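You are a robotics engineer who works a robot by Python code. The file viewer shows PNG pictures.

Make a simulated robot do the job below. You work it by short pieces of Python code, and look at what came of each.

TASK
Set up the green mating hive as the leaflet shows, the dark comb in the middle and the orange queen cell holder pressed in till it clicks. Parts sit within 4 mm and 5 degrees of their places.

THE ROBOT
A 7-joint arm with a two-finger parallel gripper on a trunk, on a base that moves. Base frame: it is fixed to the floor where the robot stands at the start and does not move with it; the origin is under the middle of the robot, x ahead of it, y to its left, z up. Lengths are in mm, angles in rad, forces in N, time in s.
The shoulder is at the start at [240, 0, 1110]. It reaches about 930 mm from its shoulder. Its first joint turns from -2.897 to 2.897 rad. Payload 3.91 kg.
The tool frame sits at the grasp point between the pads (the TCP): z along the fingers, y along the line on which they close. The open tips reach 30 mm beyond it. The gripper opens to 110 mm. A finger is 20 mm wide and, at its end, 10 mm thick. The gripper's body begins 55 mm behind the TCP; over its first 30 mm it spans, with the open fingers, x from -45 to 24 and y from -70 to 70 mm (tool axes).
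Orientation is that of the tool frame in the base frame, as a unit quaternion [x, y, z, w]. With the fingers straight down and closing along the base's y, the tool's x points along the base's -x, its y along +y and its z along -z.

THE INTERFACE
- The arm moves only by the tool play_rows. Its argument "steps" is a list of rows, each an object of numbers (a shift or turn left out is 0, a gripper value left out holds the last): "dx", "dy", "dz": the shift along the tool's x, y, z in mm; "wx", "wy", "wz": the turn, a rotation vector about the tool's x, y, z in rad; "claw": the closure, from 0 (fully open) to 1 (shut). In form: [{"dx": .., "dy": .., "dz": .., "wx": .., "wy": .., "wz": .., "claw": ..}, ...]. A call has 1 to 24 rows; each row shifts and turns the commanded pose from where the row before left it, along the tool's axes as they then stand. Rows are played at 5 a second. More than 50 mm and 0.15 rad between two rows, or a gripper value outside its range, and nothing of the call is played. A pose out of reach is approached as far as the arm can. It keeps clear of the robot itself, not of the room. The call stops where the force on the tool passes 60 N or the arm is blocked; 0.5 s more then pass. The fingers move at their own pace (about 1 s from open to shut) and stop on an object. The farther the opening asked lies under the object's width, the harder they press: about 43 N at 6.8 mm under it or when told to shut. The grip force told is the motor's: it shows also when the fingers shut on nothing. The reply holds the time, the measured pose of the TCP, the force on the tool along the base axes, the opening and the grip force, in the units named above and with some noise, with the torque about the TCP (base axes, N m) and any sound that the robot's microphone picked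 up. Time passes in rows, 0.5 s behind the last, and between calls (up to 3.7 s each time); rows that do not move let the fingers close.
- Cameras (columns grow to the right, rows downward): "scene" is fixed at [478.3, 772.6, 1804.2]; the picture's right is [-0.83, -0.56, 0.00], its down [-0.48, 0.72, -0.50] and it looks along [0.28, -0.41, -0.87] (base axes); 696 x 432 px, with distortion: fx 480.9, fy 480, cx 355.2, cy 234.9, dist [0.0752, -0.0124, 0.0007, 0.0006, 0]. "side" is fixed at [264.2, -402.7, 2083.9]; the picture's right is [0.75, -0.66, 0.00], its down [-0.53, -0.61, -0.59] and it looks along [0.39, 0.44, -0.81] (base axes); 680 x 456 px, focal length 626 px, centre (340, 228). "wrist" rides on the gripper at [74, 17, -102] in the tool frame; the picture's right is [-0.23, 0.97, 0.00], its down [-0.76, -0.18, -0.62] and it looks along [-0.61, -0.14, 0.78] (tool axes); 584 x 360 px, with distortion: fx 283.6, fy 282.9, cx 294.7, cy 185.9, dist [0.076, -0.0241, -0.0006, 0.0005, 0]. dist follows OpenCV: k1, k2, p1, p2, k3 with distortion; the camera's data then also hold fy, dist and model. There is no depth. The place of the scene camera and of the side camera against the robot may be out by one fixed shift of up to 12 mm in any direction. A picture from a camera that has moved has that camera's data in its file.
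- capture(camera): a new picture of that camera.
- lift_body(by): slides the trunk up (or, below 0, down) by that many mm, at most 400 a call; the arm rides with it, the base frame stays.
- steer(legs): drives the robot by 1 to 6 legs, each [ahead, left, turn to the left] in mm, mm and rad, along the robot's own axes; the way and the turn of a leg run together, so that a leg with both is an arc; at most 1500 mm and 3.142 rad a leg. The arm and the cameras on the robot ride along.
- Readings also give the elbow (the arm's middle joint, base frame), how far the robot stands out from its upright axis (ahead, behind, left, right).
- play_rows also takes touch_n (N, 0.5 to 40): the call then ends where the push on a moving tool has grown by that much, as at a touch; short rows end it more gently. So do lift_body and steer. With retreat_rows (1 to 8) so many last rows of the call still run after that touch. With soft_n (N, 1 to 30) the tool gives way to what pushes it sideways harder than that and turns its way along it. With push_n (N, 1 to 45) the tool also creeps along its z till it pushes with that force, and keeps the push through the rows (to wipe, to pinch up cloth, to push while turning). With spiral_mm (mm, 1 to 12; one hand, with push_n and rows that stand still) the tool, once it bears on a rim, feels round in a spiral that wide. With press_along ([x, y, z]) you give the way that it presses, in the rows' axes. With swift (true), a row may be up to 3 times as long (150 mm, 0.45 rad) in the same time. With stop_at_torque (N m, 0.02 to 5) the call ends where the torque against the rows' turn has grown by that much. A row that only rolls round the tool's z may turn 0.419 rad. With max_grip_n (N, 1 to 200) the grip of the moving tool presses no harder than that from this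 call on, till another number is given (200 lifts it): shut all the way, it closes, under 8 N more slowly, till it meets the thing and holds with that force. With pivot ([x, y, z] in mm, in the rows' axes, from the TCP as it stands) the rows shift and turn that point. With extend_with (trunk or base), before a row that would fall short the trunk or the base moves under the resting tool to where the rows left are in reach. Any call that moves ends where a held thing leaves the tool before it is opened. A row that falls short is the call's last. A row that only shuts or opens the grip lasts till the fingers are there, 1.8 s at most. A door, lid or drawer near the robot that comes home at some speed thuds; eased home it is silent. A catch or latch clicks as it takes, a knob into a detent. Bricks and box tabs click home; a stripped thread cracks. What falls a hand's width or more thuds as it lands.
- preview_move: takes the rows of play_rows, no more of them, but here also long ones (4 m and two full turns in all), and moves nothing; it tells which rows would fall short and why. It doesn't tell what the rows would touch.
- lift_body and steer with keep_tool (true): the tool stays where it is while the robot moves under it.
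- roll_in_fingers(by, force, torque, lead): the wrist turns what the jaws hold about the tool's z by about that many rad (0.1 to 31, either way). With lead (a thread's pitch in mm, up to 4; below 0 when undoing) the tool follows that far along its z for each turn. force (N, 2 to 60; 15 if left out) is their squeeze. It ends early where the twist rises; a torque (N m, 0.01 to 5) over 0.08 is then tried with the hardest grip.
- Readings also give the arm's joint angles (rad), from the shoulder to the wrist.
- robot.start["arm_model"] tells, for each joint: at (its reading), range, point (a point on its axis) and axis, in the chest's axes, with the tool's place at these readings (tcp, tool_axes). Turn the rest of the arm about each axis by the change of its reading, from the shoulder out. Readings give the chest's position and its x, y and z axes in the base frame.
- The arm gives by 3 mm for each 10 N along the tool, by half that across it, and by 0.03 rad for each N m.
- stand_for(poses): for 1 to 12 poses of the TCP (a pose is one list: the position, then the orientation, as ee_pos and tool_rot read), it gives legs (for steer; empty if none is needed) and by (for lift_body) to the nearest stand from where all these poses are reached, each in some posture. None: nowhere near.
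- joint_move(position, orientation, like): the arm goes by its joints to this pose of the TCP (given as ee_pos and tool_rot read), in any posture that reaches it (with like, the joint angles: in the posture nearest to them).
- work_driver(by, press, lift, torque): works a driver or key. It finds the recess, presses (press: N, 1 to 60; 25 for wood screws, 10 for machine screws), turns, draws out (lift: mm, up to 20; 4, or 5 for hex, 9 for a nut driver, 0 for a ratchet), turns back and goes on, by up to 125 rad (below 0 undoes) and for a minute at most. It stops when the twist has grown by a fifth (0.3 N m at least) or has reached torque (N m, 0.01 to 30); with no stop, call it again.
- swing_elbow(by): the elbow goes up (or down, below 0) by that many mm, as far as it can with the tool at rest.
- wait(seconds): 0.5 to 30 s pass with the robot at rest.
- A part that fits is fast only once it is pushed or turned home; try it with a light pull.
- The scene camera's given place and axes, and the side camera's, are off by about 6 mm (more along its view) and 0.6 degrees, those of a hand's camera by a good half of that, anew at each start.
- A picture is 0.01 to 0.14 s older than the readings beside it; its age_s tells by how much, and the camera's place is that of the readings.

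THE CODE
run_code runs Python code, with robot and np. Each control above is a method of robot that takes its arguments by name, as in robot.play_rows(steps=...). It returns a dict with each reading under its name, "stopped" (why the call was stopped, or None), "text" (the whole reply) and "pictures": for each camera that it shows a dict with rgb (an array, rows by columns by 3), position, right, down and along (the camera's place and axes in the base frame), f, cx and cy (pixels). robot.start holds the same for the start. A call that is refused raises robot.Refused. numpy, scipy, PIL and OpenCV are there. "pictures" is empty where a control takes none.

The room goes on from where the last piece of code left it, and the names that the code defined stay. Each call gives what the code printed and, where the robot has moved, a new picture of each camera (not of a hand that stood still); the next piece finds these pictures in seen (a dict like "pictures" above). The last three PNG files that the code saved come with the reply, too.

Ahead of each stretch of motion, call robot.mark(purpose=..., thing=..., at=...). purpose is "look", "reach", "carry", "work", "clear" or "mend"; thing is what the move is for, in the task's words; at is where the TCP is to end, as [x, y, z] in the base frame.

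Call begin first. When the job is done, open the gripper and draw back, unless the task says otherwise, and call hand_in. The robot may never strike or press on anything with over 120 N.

Request:
begin()

```text
The code runs in /workdir/runs/start0.
clock: 0.0
ee_pos: [352.7, 328.5, 1183.3]
tool_rot: [-0.001, 1.0, 0.0, 0.0]
ft_force: [-0.4, 0.1, -0.3]
torque: [-0.02, 0.02, -0.02]
finger_gap: 110.1
finger_force: 0.0
joint angles: [-0.101, 1.951, -0.995, 2.012, -0.955, 1.874, -0.817]
elbow: [564.3, 62.4, 1258.5]
trunk travel left (down, up): [-625.0, 57.0]
robot x, y, heading: [0.5, -0.4, -0.003]
stands out: [638.0, 340.0, 398.0, 340.0]
chest position: [139.8, -0.6, 1109.2]
chest axes: [[1.0, 0.0, 0.0], [0.0, 1.0, 0.0], [0.0, 0.0, 1.0]]
at 0 s; pictures: scene, wrist, side
```

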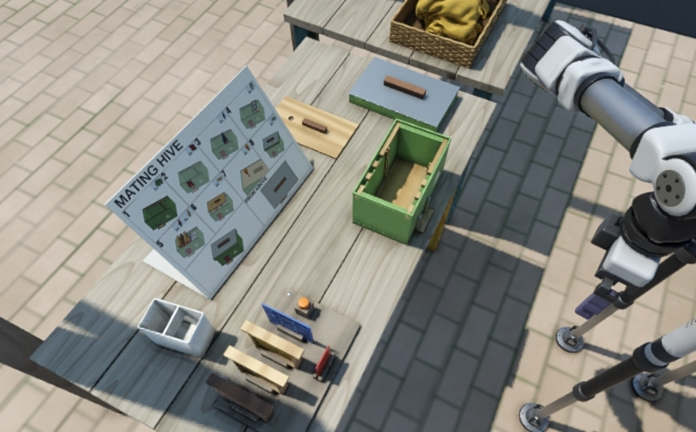

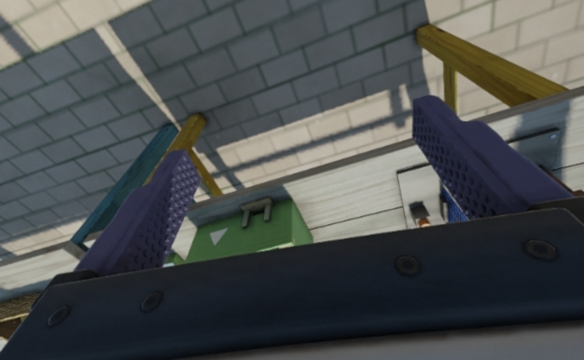

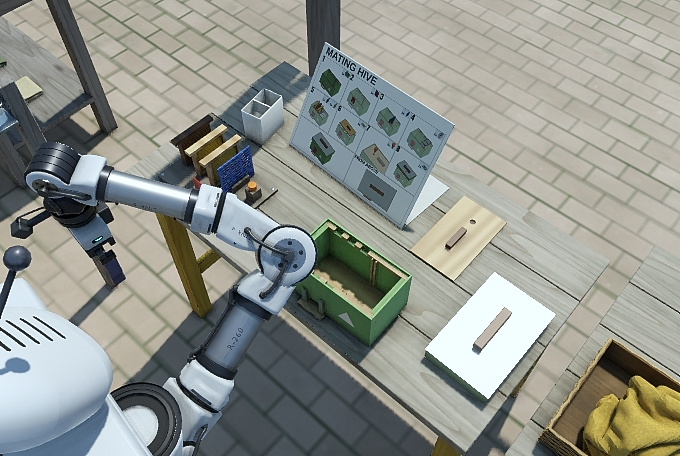

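```python
from PIL import Image
import cv2, json
S=robot.start
print(S.keys())
for k,v in S['pictures'].items():
    print(k,{a:b for a,b in v.items() if a!='rgb'})
print(S['arm_model'])
def crop(img,box,s,name):
    im=Image.fromarray(np.asarray(img)).crop(box)
    im=im.resize((int(im.width*s),int(im.height*s)),Image.LANCZOS); im.save(name)
crop(S['pictures']['scene']['rgb'],(95,55,325,305),5,'a.png')
crop(S['pictures']['side']['rgb'],(280,35,465,235),6,'b.png')
crop(S['pictures']['scene']['rgb'],(125,270,375,432),5,'c.png')
```

```text
dict_keys(['stopped', 'text', 'clock', 'ee_pos', 'tool_rot', 'ft_force', 'torque', 'finger_gap', 'finger_force', 'joint angles', 'elbow', 'trunk travel left (down, up)', 'robot x, y, heading', 'stands out', 'chest position', 'chest axes', 'pictures', 'arm_model'])
scene {'position': array([ 478.3,  772.6, 1804.2]), 'right': array([-0.8296, -0.5583,  0.    ]), 'down': array([-0.4835,  0.7186, -0.4999]), 'along': array([ 0.2791, -0.4147, -0.8661]), 'f': 480.9, 'cx': 355.2, 'cy': 234.9, 'fy': 480.0, 'dist': array([ 0.0752, -0.0124,  0.0007,  0.0006,  0.    ]), 'model': 'radial', 'age_s': 0.107}
wrist {'position': array([ 279.1,  345.5, 1285.9]), 'right': array([ 2.283e-01,  9.736e-01, -1.000e-04]), 'down': array([ 0.7611, -0.1784,  0.6236]), 'along': array([ 0.6071, -0.1425, -0.7818]), 'f': 283.6, 'cx': 294.7, 'cy': 185.9, 'fy': 282.9, 'dist': array([ 0.076 , -0.0241, -0.0006,  0.0005,  0.    ]), 'model': 'radial', 'age_s': 0.127}
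side {'position': array([ 264.2, -402.7, 2083.9]), 'right': array([ 0.7516, -0.6596,  0.    ]), 'down': array([-0.5334, -0.6078, -0.5883]), 'along': array([ 0.388 ,  0.4421, -0.8087]), 'f': 626.4, 'cx': 340.0, 'cy': 228.0, 'age_s': 0.122}
{'at': [-0.1014, 1.95075, -0.99397, 2.01289, -0.954, 1.87431, -0.81629], 'range': [[-2.86234, 2.86234], [-1.15192, 2.16421], [-2.56563, 2.56563], [0.03491, 2.56563], [-2.86234, 2.86234], [-2.00713, 2.00713], [-3.00197, 3.00197]], 'point': [[100.0, 0.0, 100.0], [100.0, 0.0, 0.0], [199.8, 10.1, 40.1], [422.5, 62.5, 151.4], [372.4, 157.9, 205.3], [212.3, 328.0, 278.5], [212.3, 328.0, 208.5]], 'axis': [[0.0, 0.0, -1.0], [0.1012, -0.9949, 0.0], [0.9239, 0.094, 0.3709], [-0.2541, -0.574, 0.7784], [-0.6537, 0.6951, 0.2991], [-0.7284, -0.6851, 0.0], [-0.0002, 0.0001, -1.0]], 'slides': [False, False, False, False, False, False, False], 'tcp': [212.3, 328.1, 73.5], 'tool_axes': [[-1.0, -0.0002, 0.0002], [-0.0002, 1.0, 0.0001], [-0.0002, 0.0001, -1.0]]}
at 0 s; pictures: a.png, b.png, c.png
```

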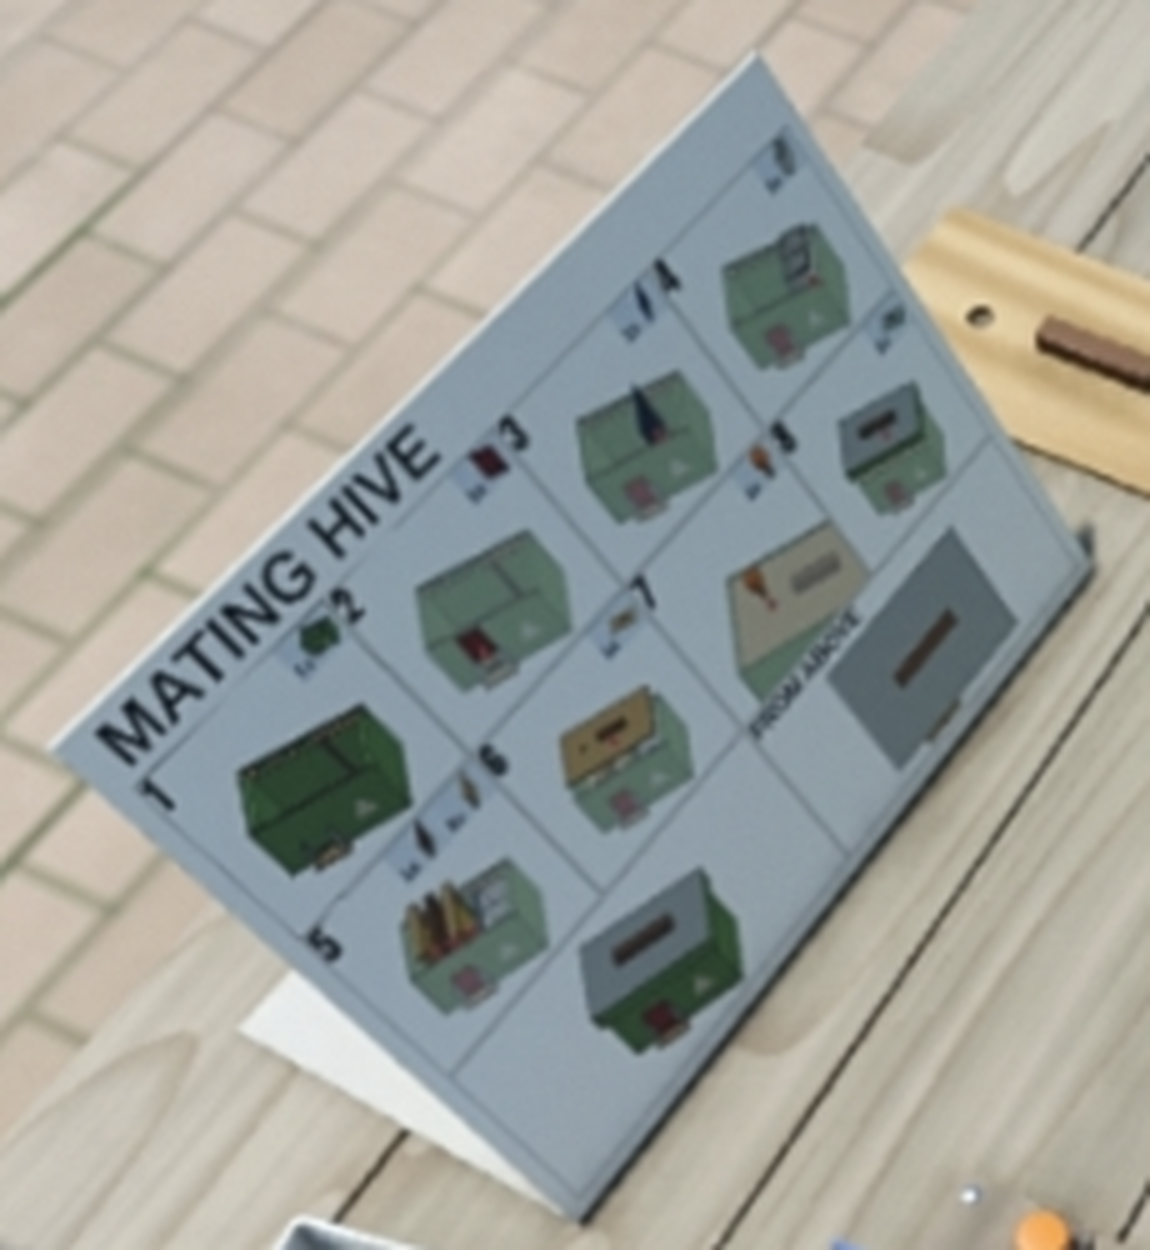

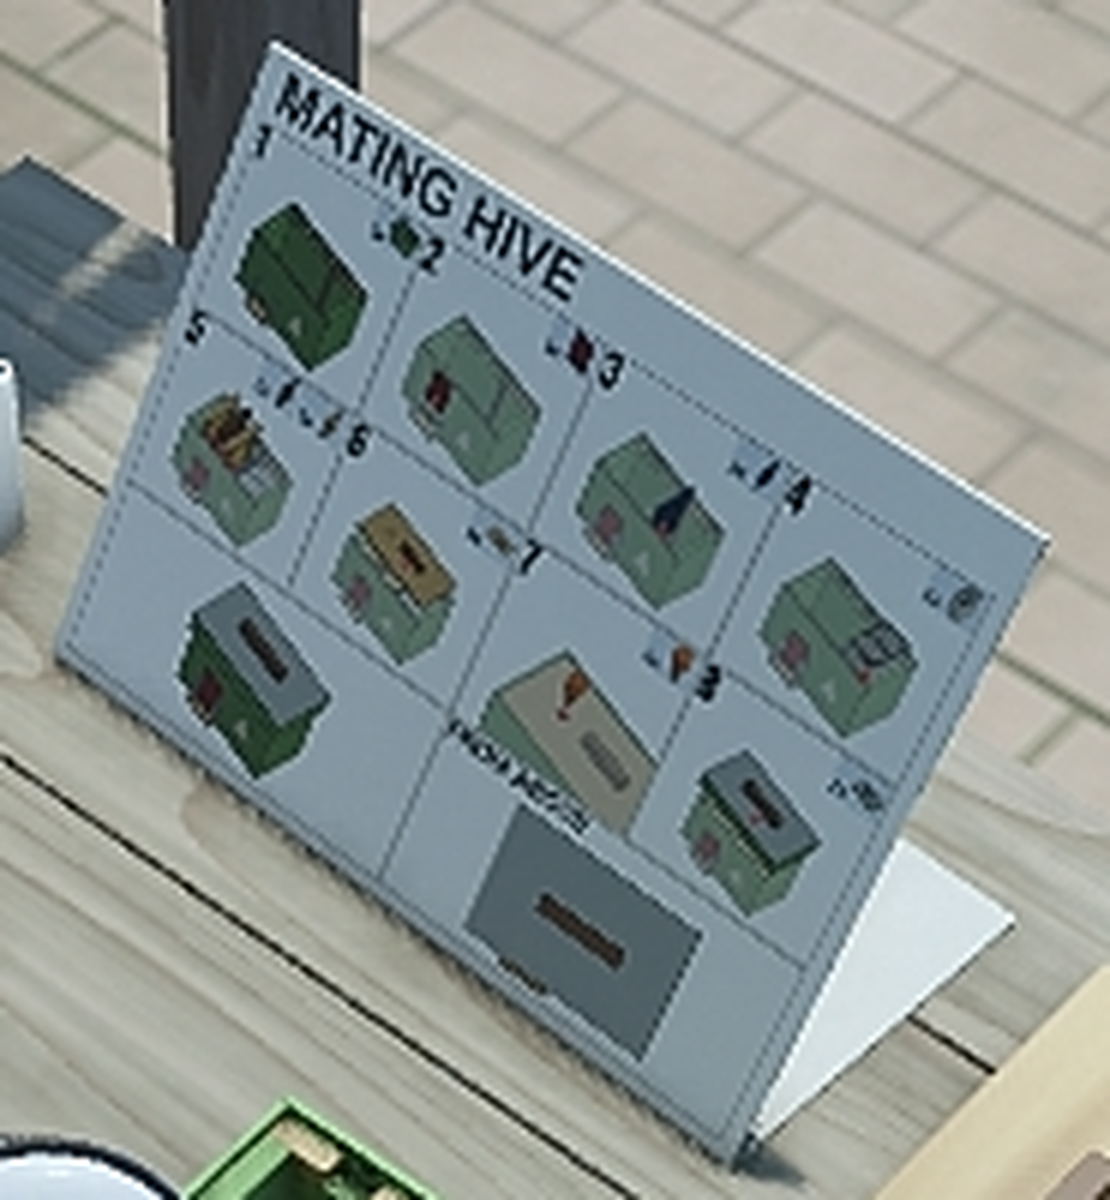

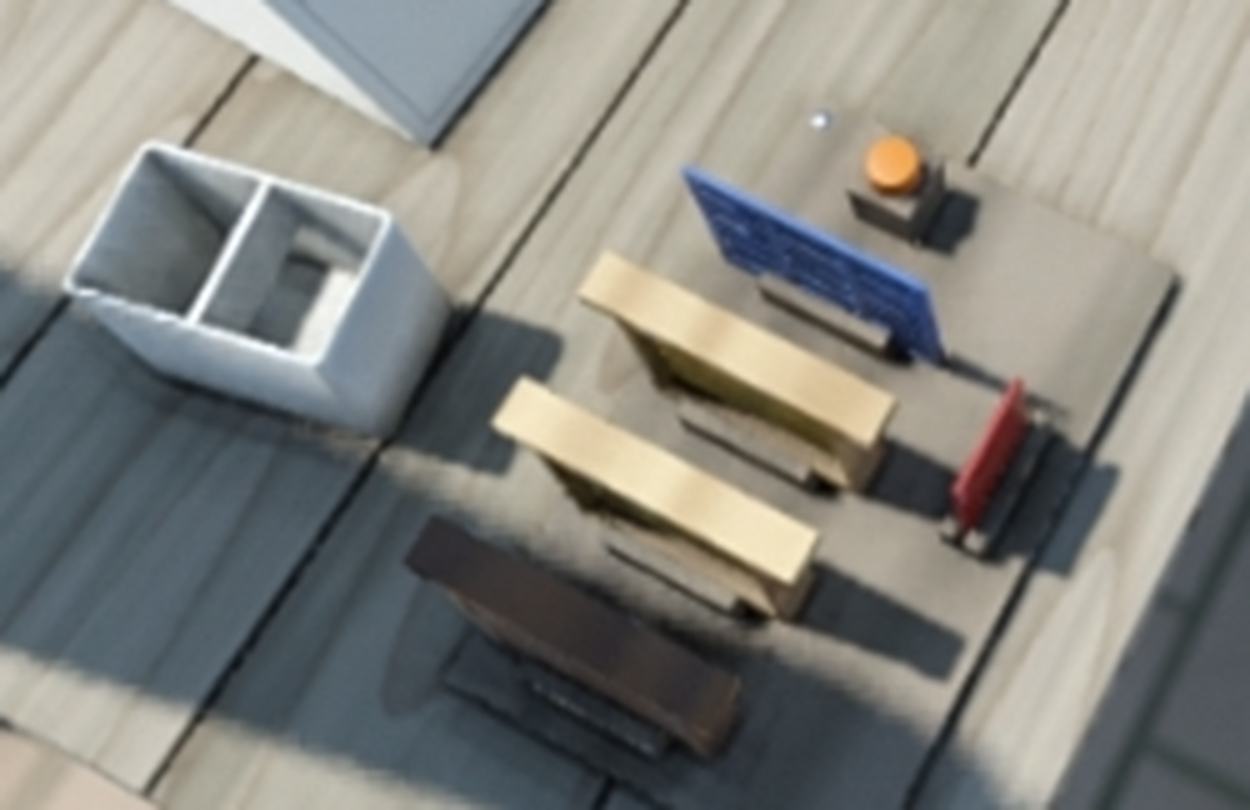

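```python
from scipy.spatial.transform import Rotation as Rot
def cap(c,n=1):
    ims=[]
    for i in range(n):
        r=robot.capture(camera=c); p=r['pictures'][c]; ims.append(p['rgb'].astype(float))
    p=dict(p); p['rgb']=np.clip(np.mean(ims,0),0,255).round().astype(np.uint8); return p
def KD(p):
    K=np.array([[p['f'],0,p['cx']],[0,p.get('fy',p['f']),p['cy']],[0,0,1.]]); D=np.array(p.get('dist',np.zeros(5)),float); return K,D
def Rc(p): return np.array([p['right'],p['down'],p['along']],float)
def ray(p,uv):
    K,D=KD(p)
    n=cv2.undistortPointsIter(np.array([[uv]],float),K,D,None,None,(3,50,1e-9))[0,0]
    d=Rc(p).T@np.array([n[0],n[1],1]); return np.array(p['position'],float),d/np.linalg.norm(d)
def proj(p,X):
    K,D=KD(p); X=np.atleast_2d(np.array(X,float))
    Xc=(X-p['position'])@Rc(p).T
    return cv2.projectPoints(Xc,np.zeros(3),np.zeros(3),K,D)[0][:,0]
def onz(p,uv,z):
    o,d=ray(p,uv); return o+d*(z-o[2])/d[2]
def tri(*obs):
    A=np.zeros((3,3));b=np.zeros(3)
    rs=[ray(p,uv) for p,uv in obs]
    for o,d in rs:
        M=np.eye(3)-np.outer(d,d);A+=M;b+=M@o
    X=np.linalg.solve(A,b)
    return X,[round(float(np.linalg.norm(np.cross(X-o,d))),1) for o,d in rs]
sc0=cap('scene',8); sd0=cap('side',8); wr0=cap('wrist',4)
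def rect(img,quad,W,H,name):
    M=cv2.getPerspectiveTransform(np.float32(quad),np.float32([[0,0],[W,0],[W,H],[0,H]]))
    o=cv2.warpPerspective(img,M,(W,H),flags=cv2.INTER_LANCZOS4); Image.fromarray(o).save(name); return o
f=lambda pts,b,s:[((x+.5)/s+b[0]-.5,(y+.5)/s+b[1]-.5) for x,y in pts]
rect(sc0['rgb'],f([(52,748),(757,52),(1092,568),(580,1222)],(95,55),5),1500,1100,'a.png')
rect(sd0['rgb'],f([(274,42),(1048,541),(733,1165),(56,657)],(280,35),6),1500,1100,'b.png')
print(robot.capture(camera='side')['text'])
```

```text
taken
at 0 s; pictures: a.png, b.png
```

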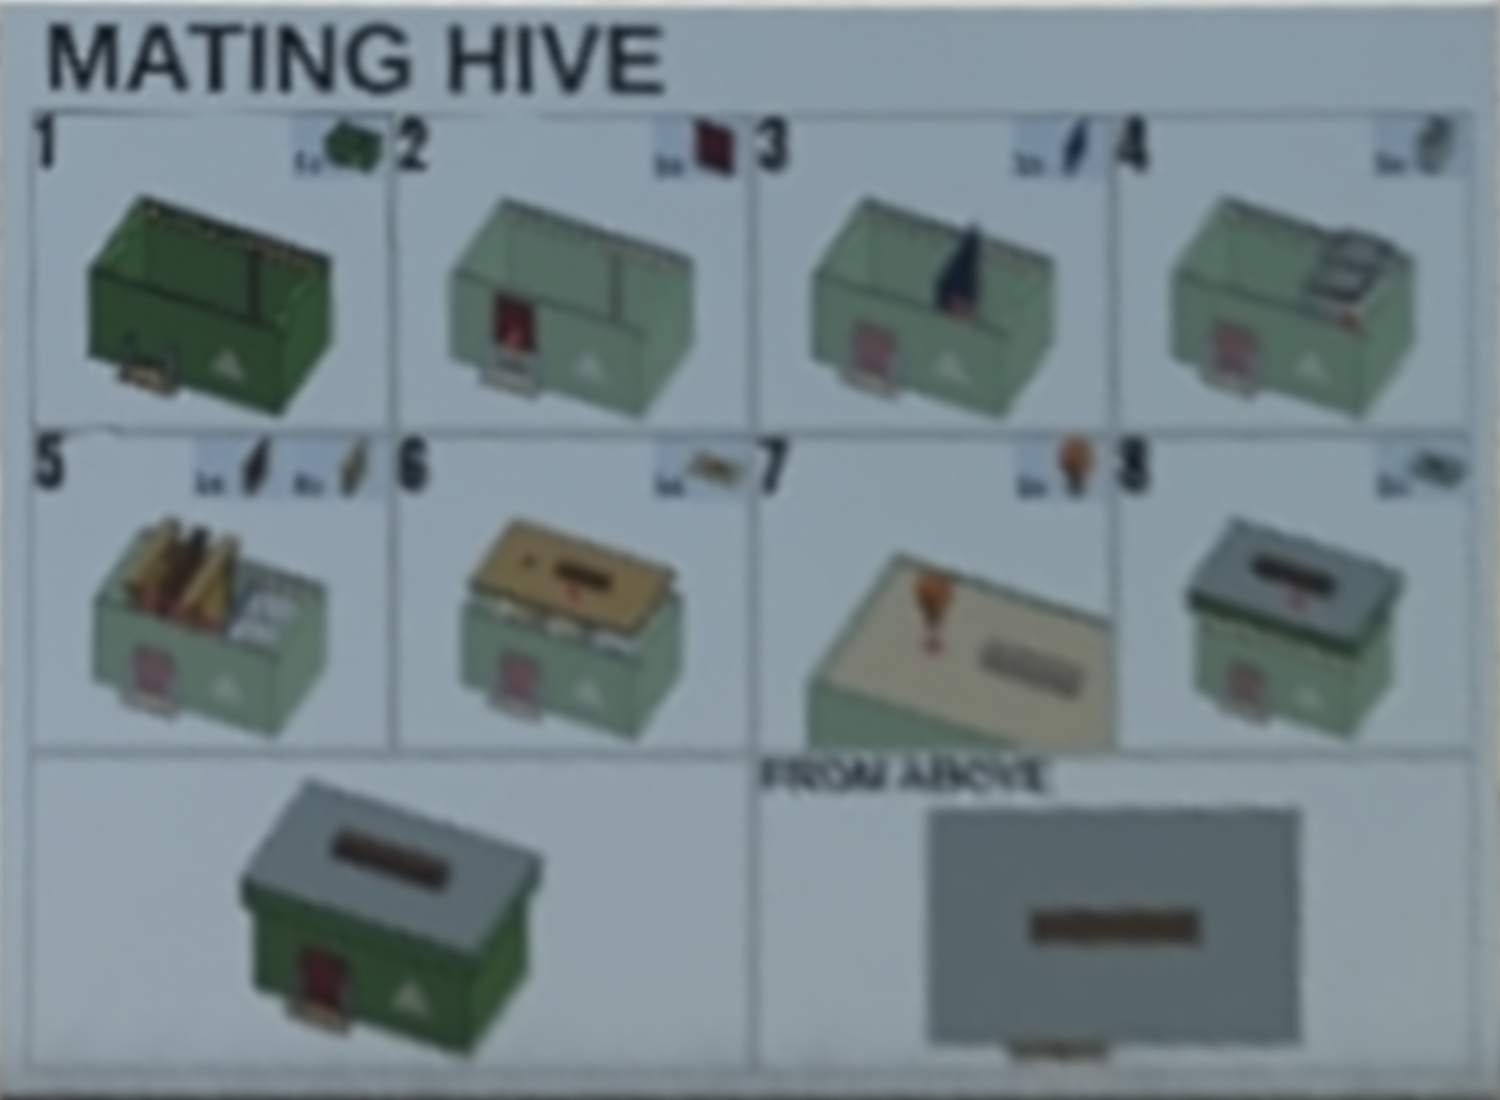

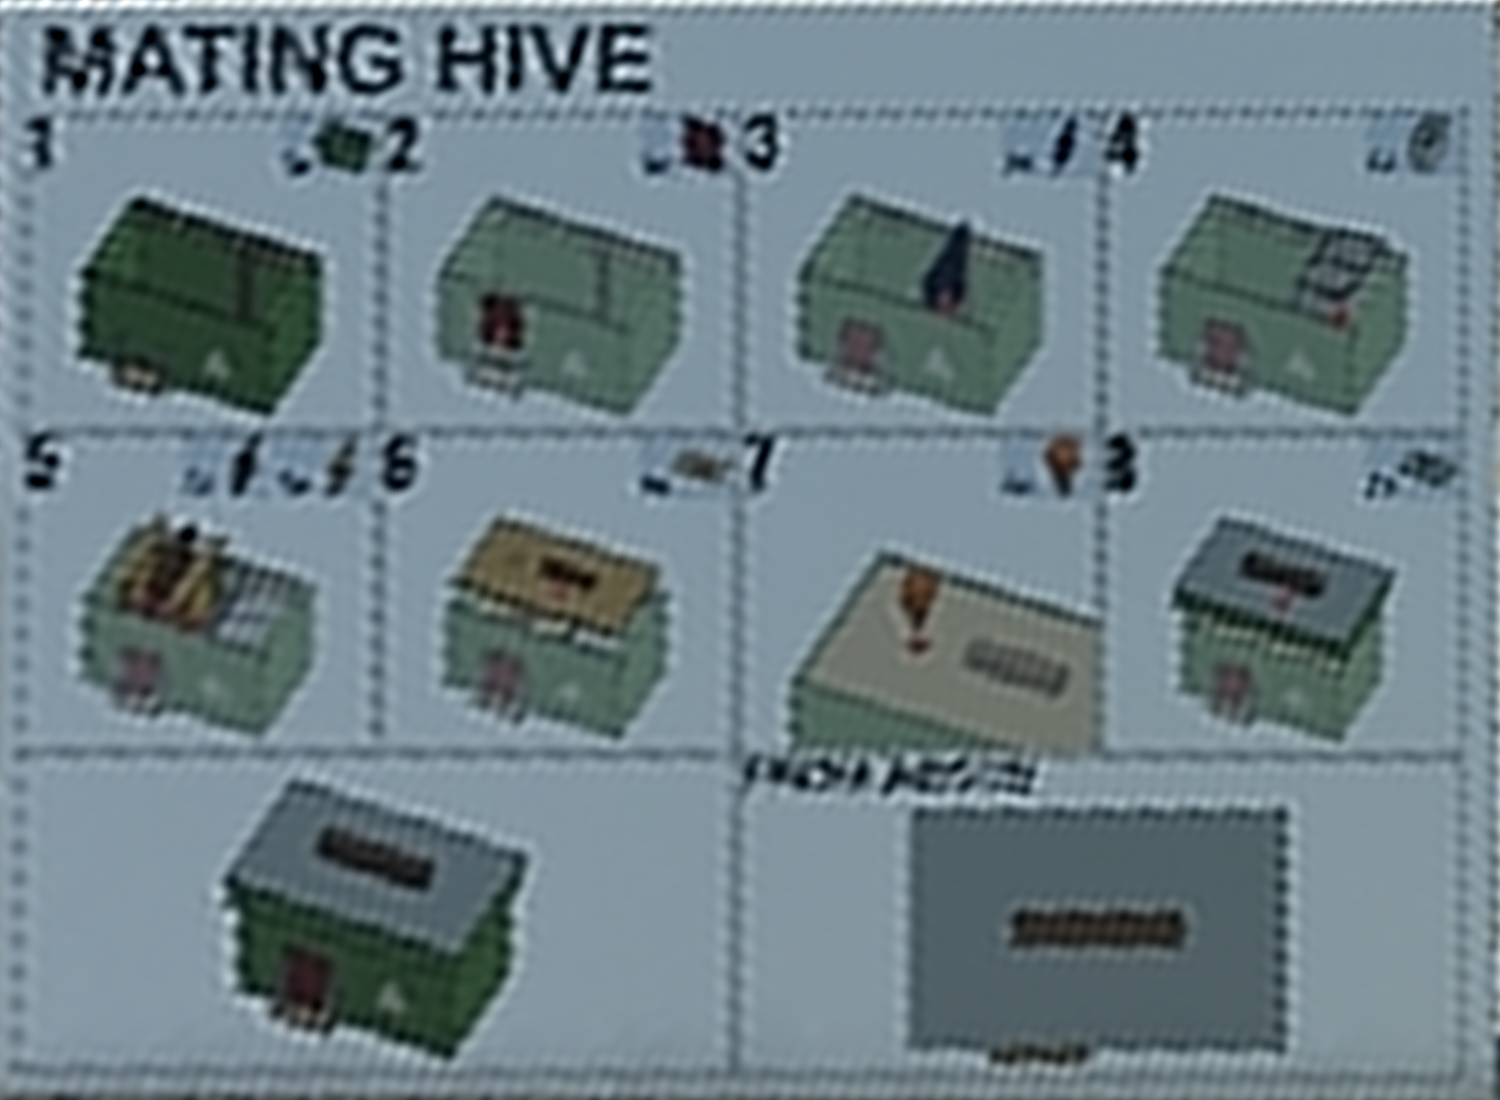

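```python
from PIL import ImageDraw
def zoom(p,box,s,name,pts=None,segs=None,gamma=1.0,grid=True):
    img=p['rgb'] if isinstance(p,dict) else p
    if gamma!=1: img=(255*(img/255.)**gamma).astype(np.uint8)
    x0,y0,x1,y1=box
    M=np.array([[s,0,-x0*s],[0,s,-y0*s]],float)   # pixel centre (x0,y0) -> (0,0)
    o=cv2.warpAffine(img,M,(int((x1-x0)*s),int((y1-y0)*s)),flags=cv2.INTER_CUBIC)
    im=Image.fromarray(o); d=ImageDraw.Draw(im)
    if grid:
        st=10 if s>=4 else 20
        for x in range((x0//st+1)*st,x1,st):
            d.line([((x-x0)*s,0),((x-x0)*s,7)],fill=(255,255,0)); d.text(((x-x0)*s+2,7),str(x),fill=(255,255,0))
        for y in range((y0//st+1)*st,y1,st):
            d.line([(0,(y-y0)*s),(7,(y-y0)*s)],fill=(255,255,0)); d.text((8,(y-y0)*s-5),str(y),fill=(255,255,0))
    if pts is not None:
        for u,v in proj(p,pts):
            x,y=(u-x0)*s,(v-y0)*s; d.line([(x-5,y),(x+5,y)],fill=(255,0,255)); d.line([(x,y-5),(x,y+5)],fill=(255,0,255))
    if segs is not None:
        for a,b in segs:
            q=proj(p,np.linspace(a,b,12)); d.line([((u-x0)*s,(v-y0)*s) for u,v in q],fill=(255,0,255))
    im.save(name)
zoom(sc0,(340,105,470,255),8,'a.png',gamma=.8)
zoom(sd0,(280,205,425,355),8,'b.png',gamma=.8)
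zoom(sd0,(160,80,300,220),8,'c.png',gamma=.8)
```

```text
at 0 s; pictures: a.png, b.png, c.png
```

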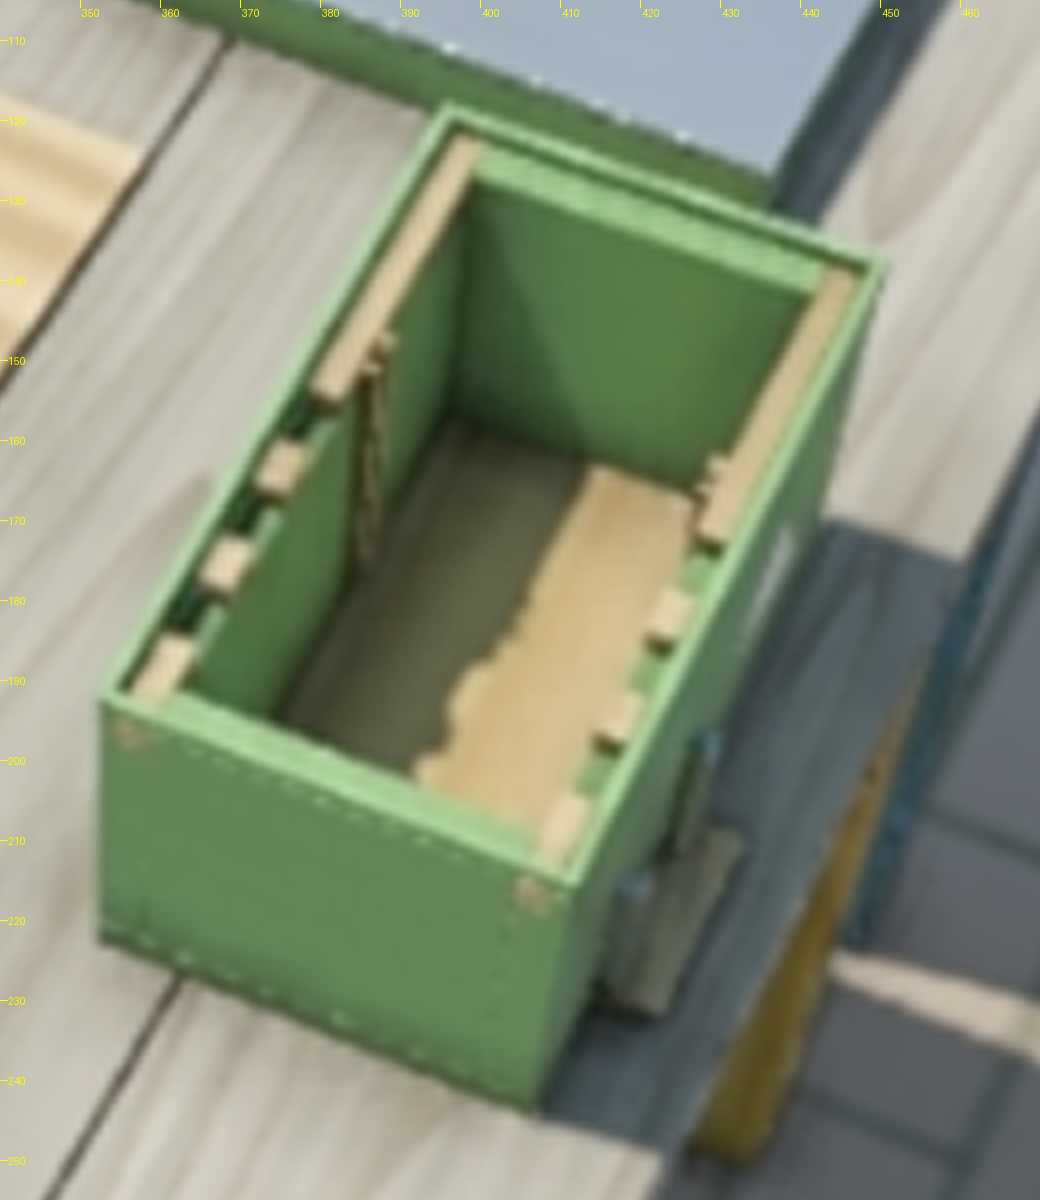

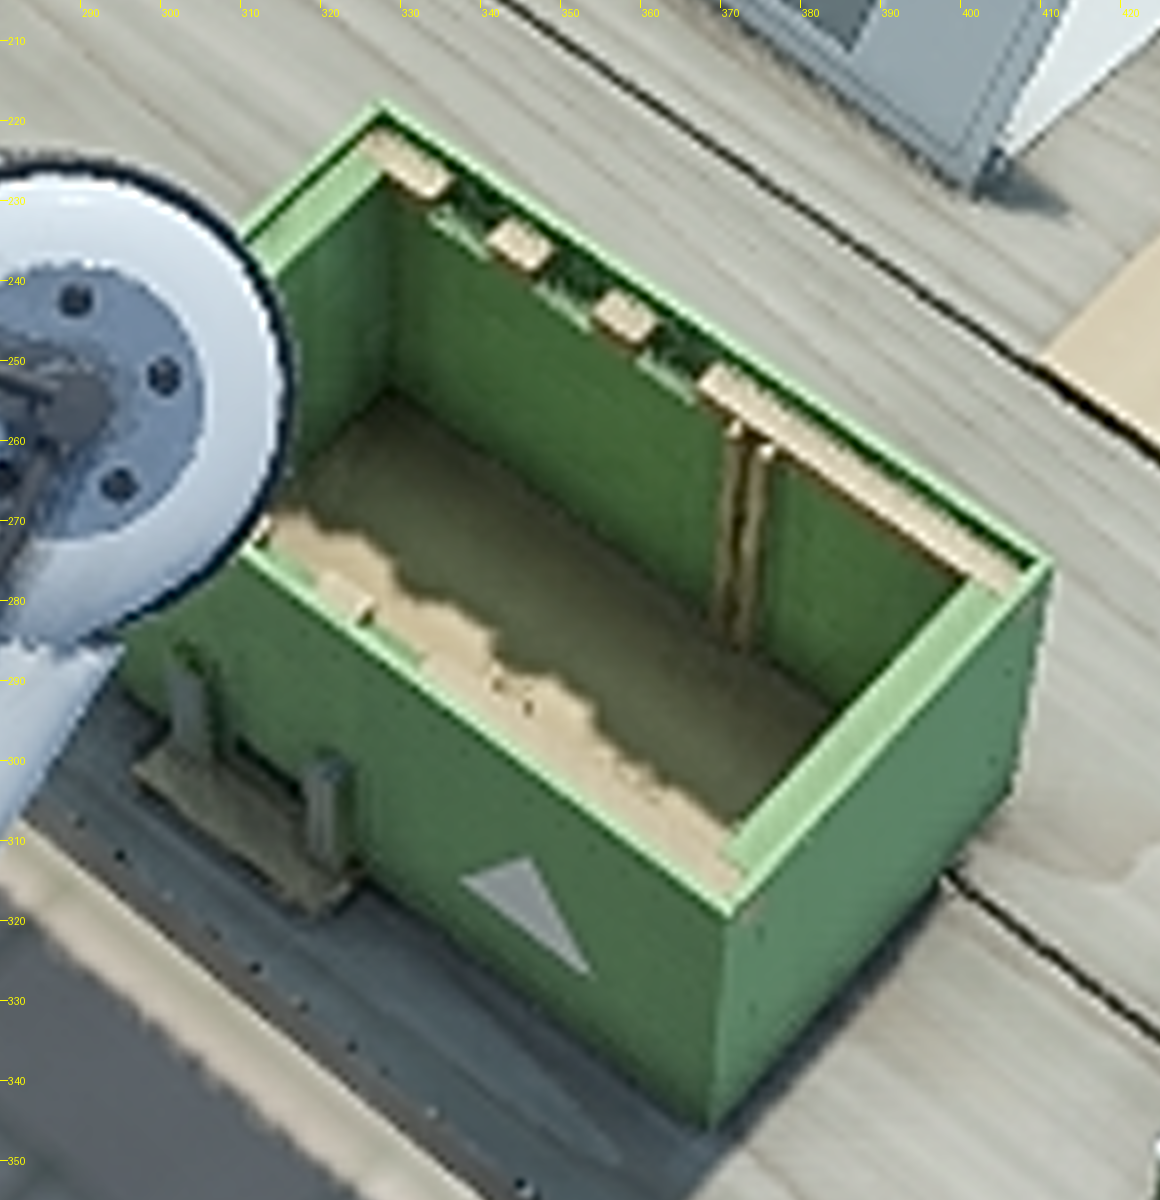

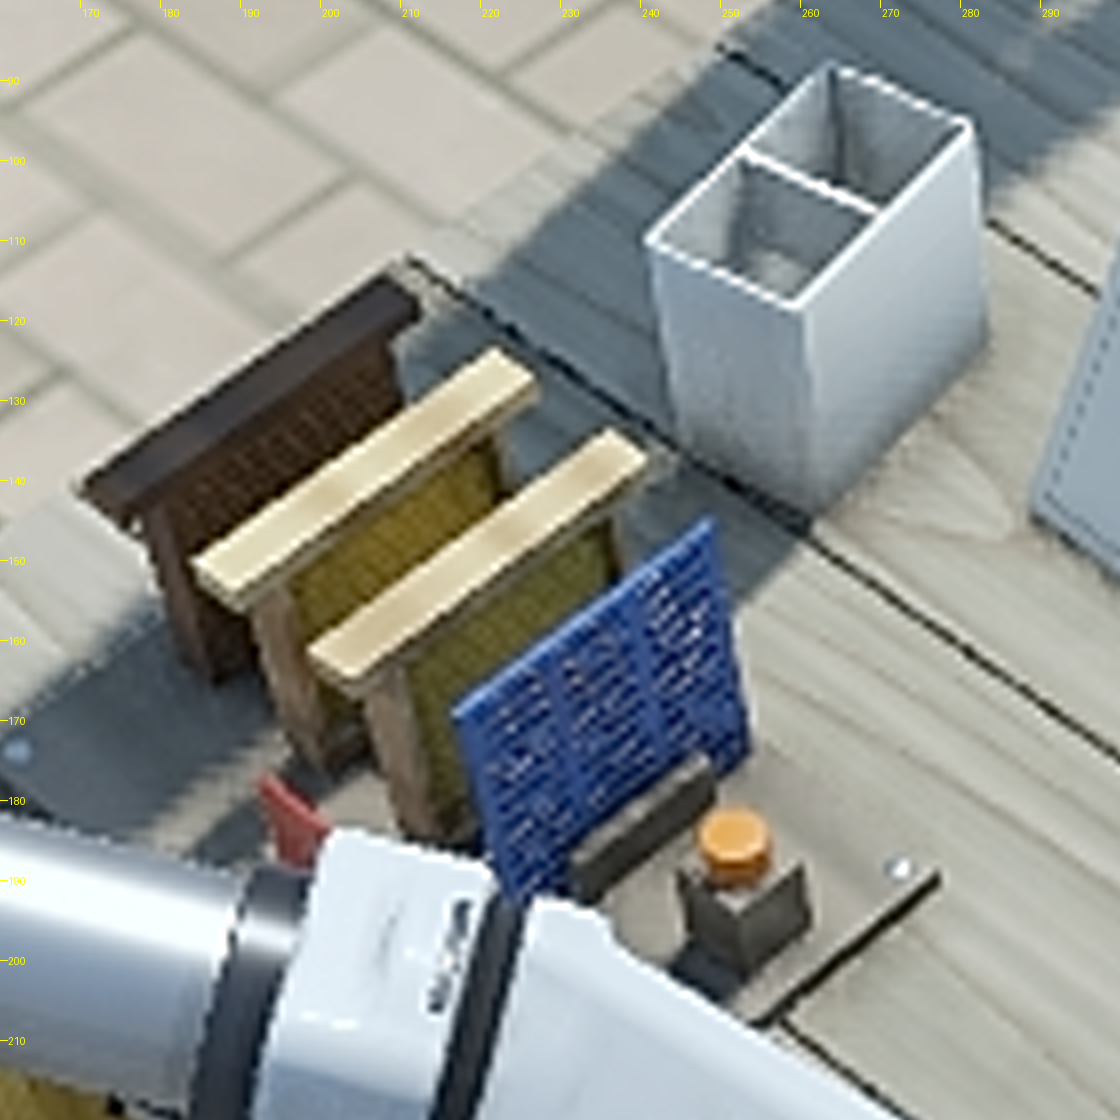

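```python
zoom(sc0,(195,280,370,432),7,'a.png',gamma=.8)
zoom(sc0,(265,45,470,170),6,'b.png',gamma=1)
zoom(sd0,(400,185,565,410),5,'c.png',gamma=1)
```

```text
at 0 s; pictures: a.png, b.png, c.png
```

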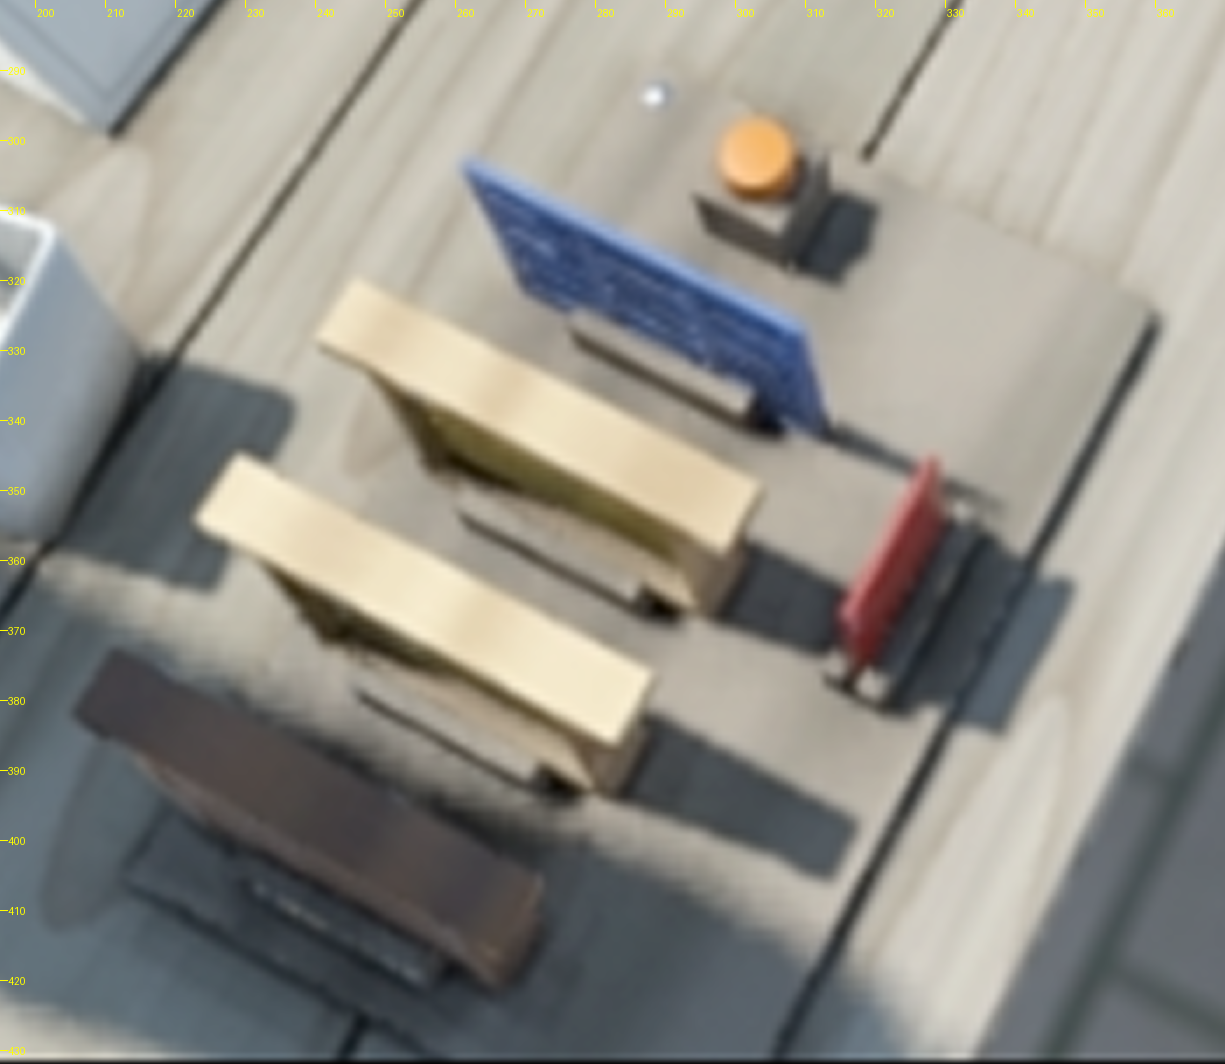

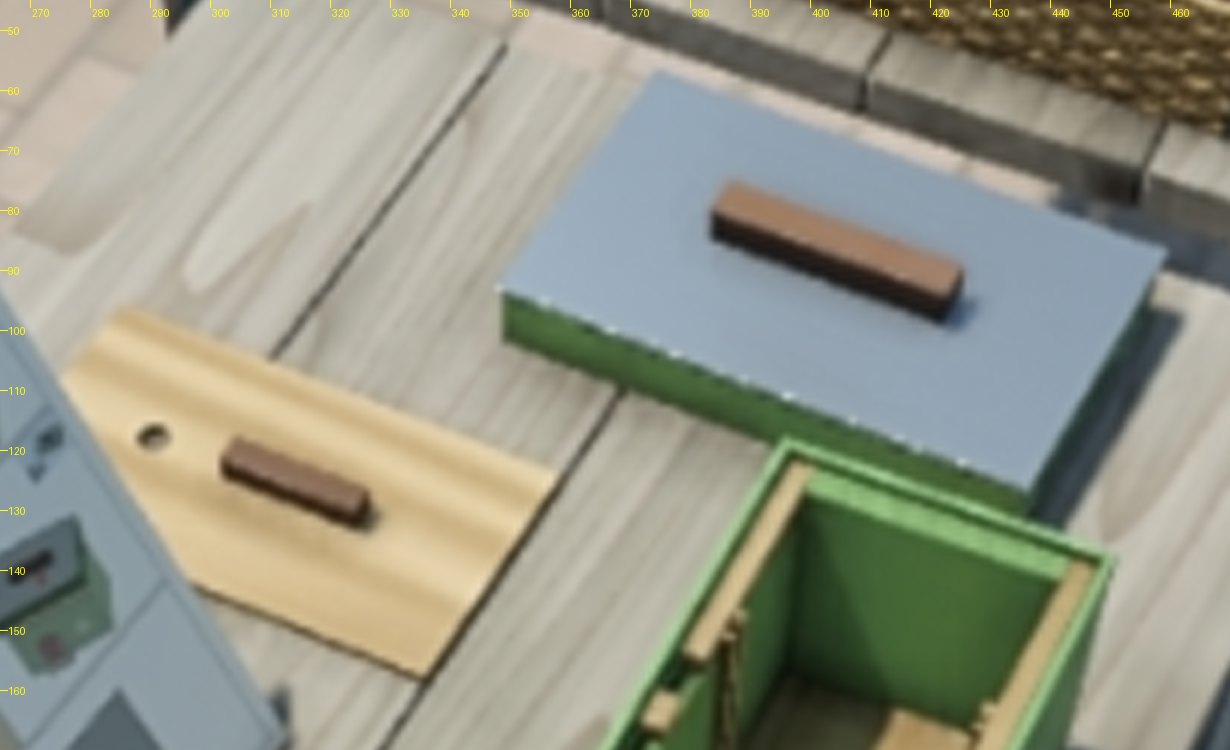

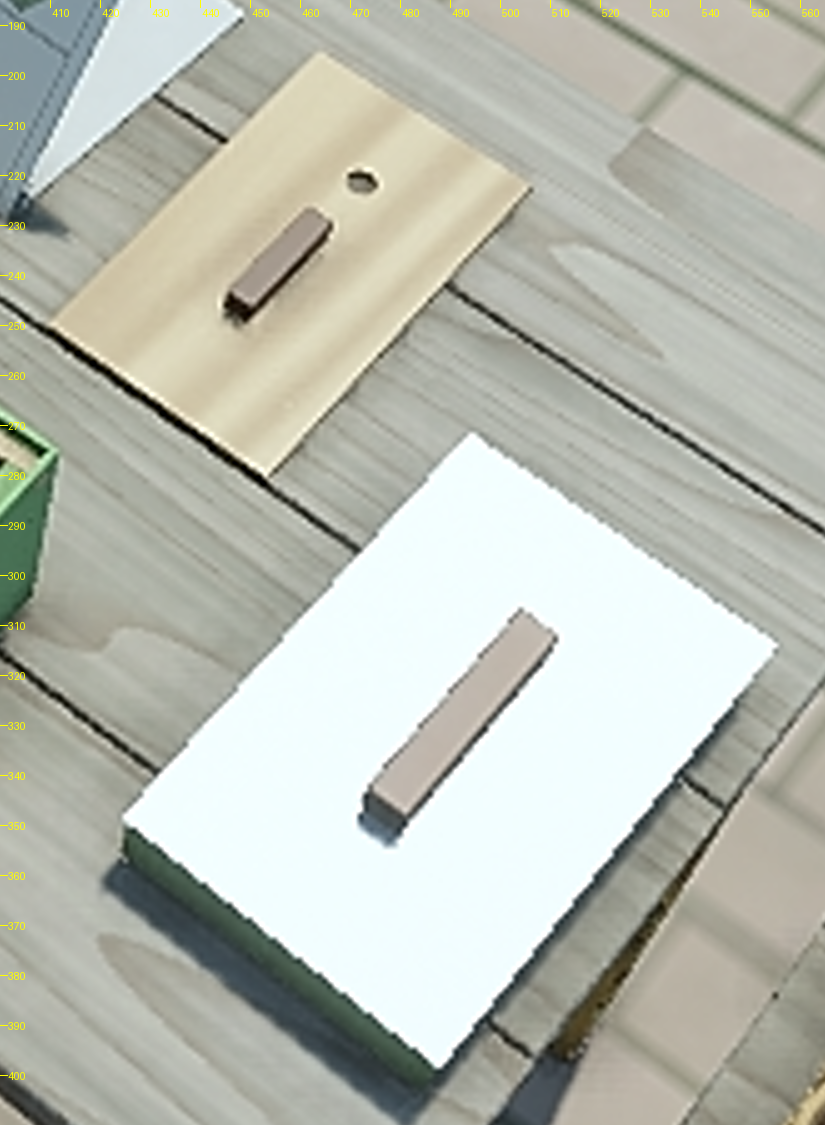

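```python
np.set_printoptions(precision=1,suppress=True,linewidth=150)
Z=lambda b,s:(lambda x,y:(b[0]+x/s,b[1]+y/s))
A1=Z((340,105),8);B1=Z((280,205),8);B2=Z((160,80),8);A2=Z((195,280),7);A3=Z((265,45),6);B3=Z((400,185),5);A4=Z((125,270),5)
P={
'hive_far_left':(A1(98,692),B1(380,98)),
'hive_far_right':(A1(447,100),B1(1053,560)),
'hive_near_right':(A1(889,262),B1(729,918)),
'hive_near_right_bot':(A1(818,530),B1(713,1132)),
'blk1':(A1(226,562),B1(520,242)),
'blk2':(A1(284,465),B1(624,315)),
'groove1':(A1(375,368),B1(737,428)),
'groove2':(A1(387,340),B1(767,451)),
'roof_fl':(A3(497,290),B3(472,432)),
'roof_fr':(A3(657,70),B3(778,647)),
'roof_nr':(A3(1168,250),B3(439,1070)),
'roof_nl':(A3(1031,490),B3(122,820)),
'rh_fl':(A3(711,208),B3(522,608)),
'rh_fr':(A3(731,180),B3(558,636)),
'rh_nr':(A3(964,266),B3(401,812)),
'rh_nl':(A3(946,295),B3(366,787)),
'cov_hole':(A3(153,436),B3(361,181)),
'cov_fr':(A3(122,305),B3(532,186)),
'cov_nr':(A3(559,474),B3(269,475)),
'cov_nl':(A3(425,678),B3(49,322)),
'ch_f':(A3(229,446),B3(322,215)),
'ch_n':(A3(362,499),B3(238,297)),
'orange':(A2(757,152),B2(735,832)),
'screw':(A2(654,95),B2(901,868)),
'blue_f':(A2(465,162),B2(710,522)),
'blue_n':(A2(803,327),B2(457,712)),
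'c1_fr':(A2(357,279),B2(649,456)),
'c1_fl':(A2(316,341),B2(611,428)),
'c1_nr':(A2(763,487),B2(347,679)),
'c1_nl':(A2(727,553),B2(307,651)),
'c2_fr':(A2(238,452),B2(537,379)),
'c2_fl':(A2(194,518),B2(496,348)),
'c2_nr':(A2(655,675),B2(234,592)),
'c2_nl':(A2(616,744),B2(193,563)),
'c3_fr':(A2(116,648),B2(420,299)),
'c3_fl':(A2(73,714),B2(385,273)),
'c3_nl':(A2(503,955),B2(80,483)),
'red_l':(A2(845,612),B2(265,778)),
'feed_fl':(A4(67,287),B2(833,62)),
'feed_fr':(A4(149,145),B2(973,122)),
'feed_nr':(A4(390,213),B2(797,311)),
'feed_nl':(A4(319,368),B2(643,240)),
'leaf_tl':(f([(52,748)],(95,55),5)[0],f([(274,42)],(280,35),6)[0]),
'leaf_tr':(f([(757,52)],(95,55),5)[0],f([(1048,541)],(280,35),6)[0]),
'leaf_br':(f([(1092,568)],(95,55),5)[0],f([(733,1165)],(280,35),6)[0]),
'leaf_bl':(f([(580,1222)],(95,55),5)[0],f([(56,657)],(280,35),6)[0]),
}
T={}
for k,(a,b) in P.items():
    X,e=tri((sc0,a),(sd0,b));T[k]=X;print(k,X,e)
```

```text
hive_far_left [820.5 269.  933.5] [5.2, 5.2]
hive_far_right [854.9  30.7 934.2] [5.1, 5.1]
hive_near_right [715.8  10.  931.2] [4.1, 4.1]
hive_near_right_bot [716.5  10.  803. ] [3.7, 3.7]
blk1 [819.2 207.7 927. ] [4.3, 4.3]
blk2 [824.3 169.6 927.1] [4.3, 4.3]
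groove1 [823.3 122.3 924. ] [3.8, 3.8]
groove2 [825.3 111.5 923.8] [4.6, 4.6]
roof_fl [1055.8  -53.9  837.9] [4.1, 4.1]
roof_fr [1073.4 -218.5  837.1] [5.2, 5.2]
roof_nr [ 809.8 -247.8  837.3] [5.3, 5.3]
roof_nl [790.7 -84.1 838.1] [4.5, 4.5]
rh_fl [ 990.4 -134.5  857.5] [5.1, 5.1]
rh_fr [ 991.6 -154.2  858.1] [5.5, 5.5]
rh_nr [ 874.3 -165.   859.4] [5.0, 5.0]
rh_nl [ 872.8 -147.   857.3] [5.0, 5.0]
cov_hole [1147.4   89.3  811.9] [6.1, 6.1]
cov_fr [1211.4   30.7  810.1] [5.9, 5.9]
cov_nr [983.3   1.7 809.7] [4.7, 4.7]
cov_nl [966.4 132.7 809.9] [4.4, 4.4]
ch_f [1107.8   83.   824.2] [5.6, 5.6]
ch_n [1038.9   76.   825.6] [5.5, 5.5]
orange [777.5 517.1 862.8] [4.1, 4.1]
screw [831.1 506.4 813. ] [5.1, 5.1]
blue_f [823.4 580.8 922.8] [4.4, 4.4]
blue_n [717.  566.9 922.9] [4.3, 4.3]
c1_fr [828.5 622.2 916.9] [4.2, 4.2]
c1_fl [826.9 641.6 915.7] [3.9, 3.9]
c1_nr [701.5 606.5 915.9] [4.1, 4.1]
c1_nl [699.1 625.6 914.7] [4.1, 4.1]
c2_fr [823.  676.3 915.3] [4.9, 4.9]
c2_fl [820.6 696.  916.2] [4.7, 4.7]
c2_nr [695.3 661.  915.5] [3.9, 3.9]
c2_nl [692.7 680.1 915.5] [4.2, 4.2]
c3_fr [814.9 732.1 915.3] [4.4, 4.4]
c3_fl [813.1 750.3 914.9] [4.2, 4.2]
c3_nl [684.9 734.9 914.1] [4.0, 4.0]
red_l [670.4 615.6 884.7] [4.2, 4.2]
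feed_fl [993.1 743.9 906.2] [3.9, 3.9]
feed_fr [1009.4  685.9  908.1] [3.6, 3.6]
feed_nr [911.6 655.  905.1] [5.0, 5.0]
feed_nl [891.4 715.  906.2] [4.0, 4.0]
leaf_tl [1115.1  620.  1072.3] [4.8, 4.8]
leaf_tr [1144.8  200.8 1070. ] [5.6, 5.6]
leaf_br [997.2 191.7 807.4] [4.6, 4.6]
leaf_bl [967.4 609.6 806.2] [5.5, 5.5]
at 0 s; pictures: none, as the robot has not moved
```

```python
zoom(wr0,(170,170,330,280),8,'a.png',gamma=.7)
zoom(wr0,(380,80,584,250),6,'b.png',gamma=.7)
zoom(sd0,(290,275,335,325),22,'c.png',gamma=.55)
```

```text
at 0 s; pictures: a.png, b.png, c.png
```

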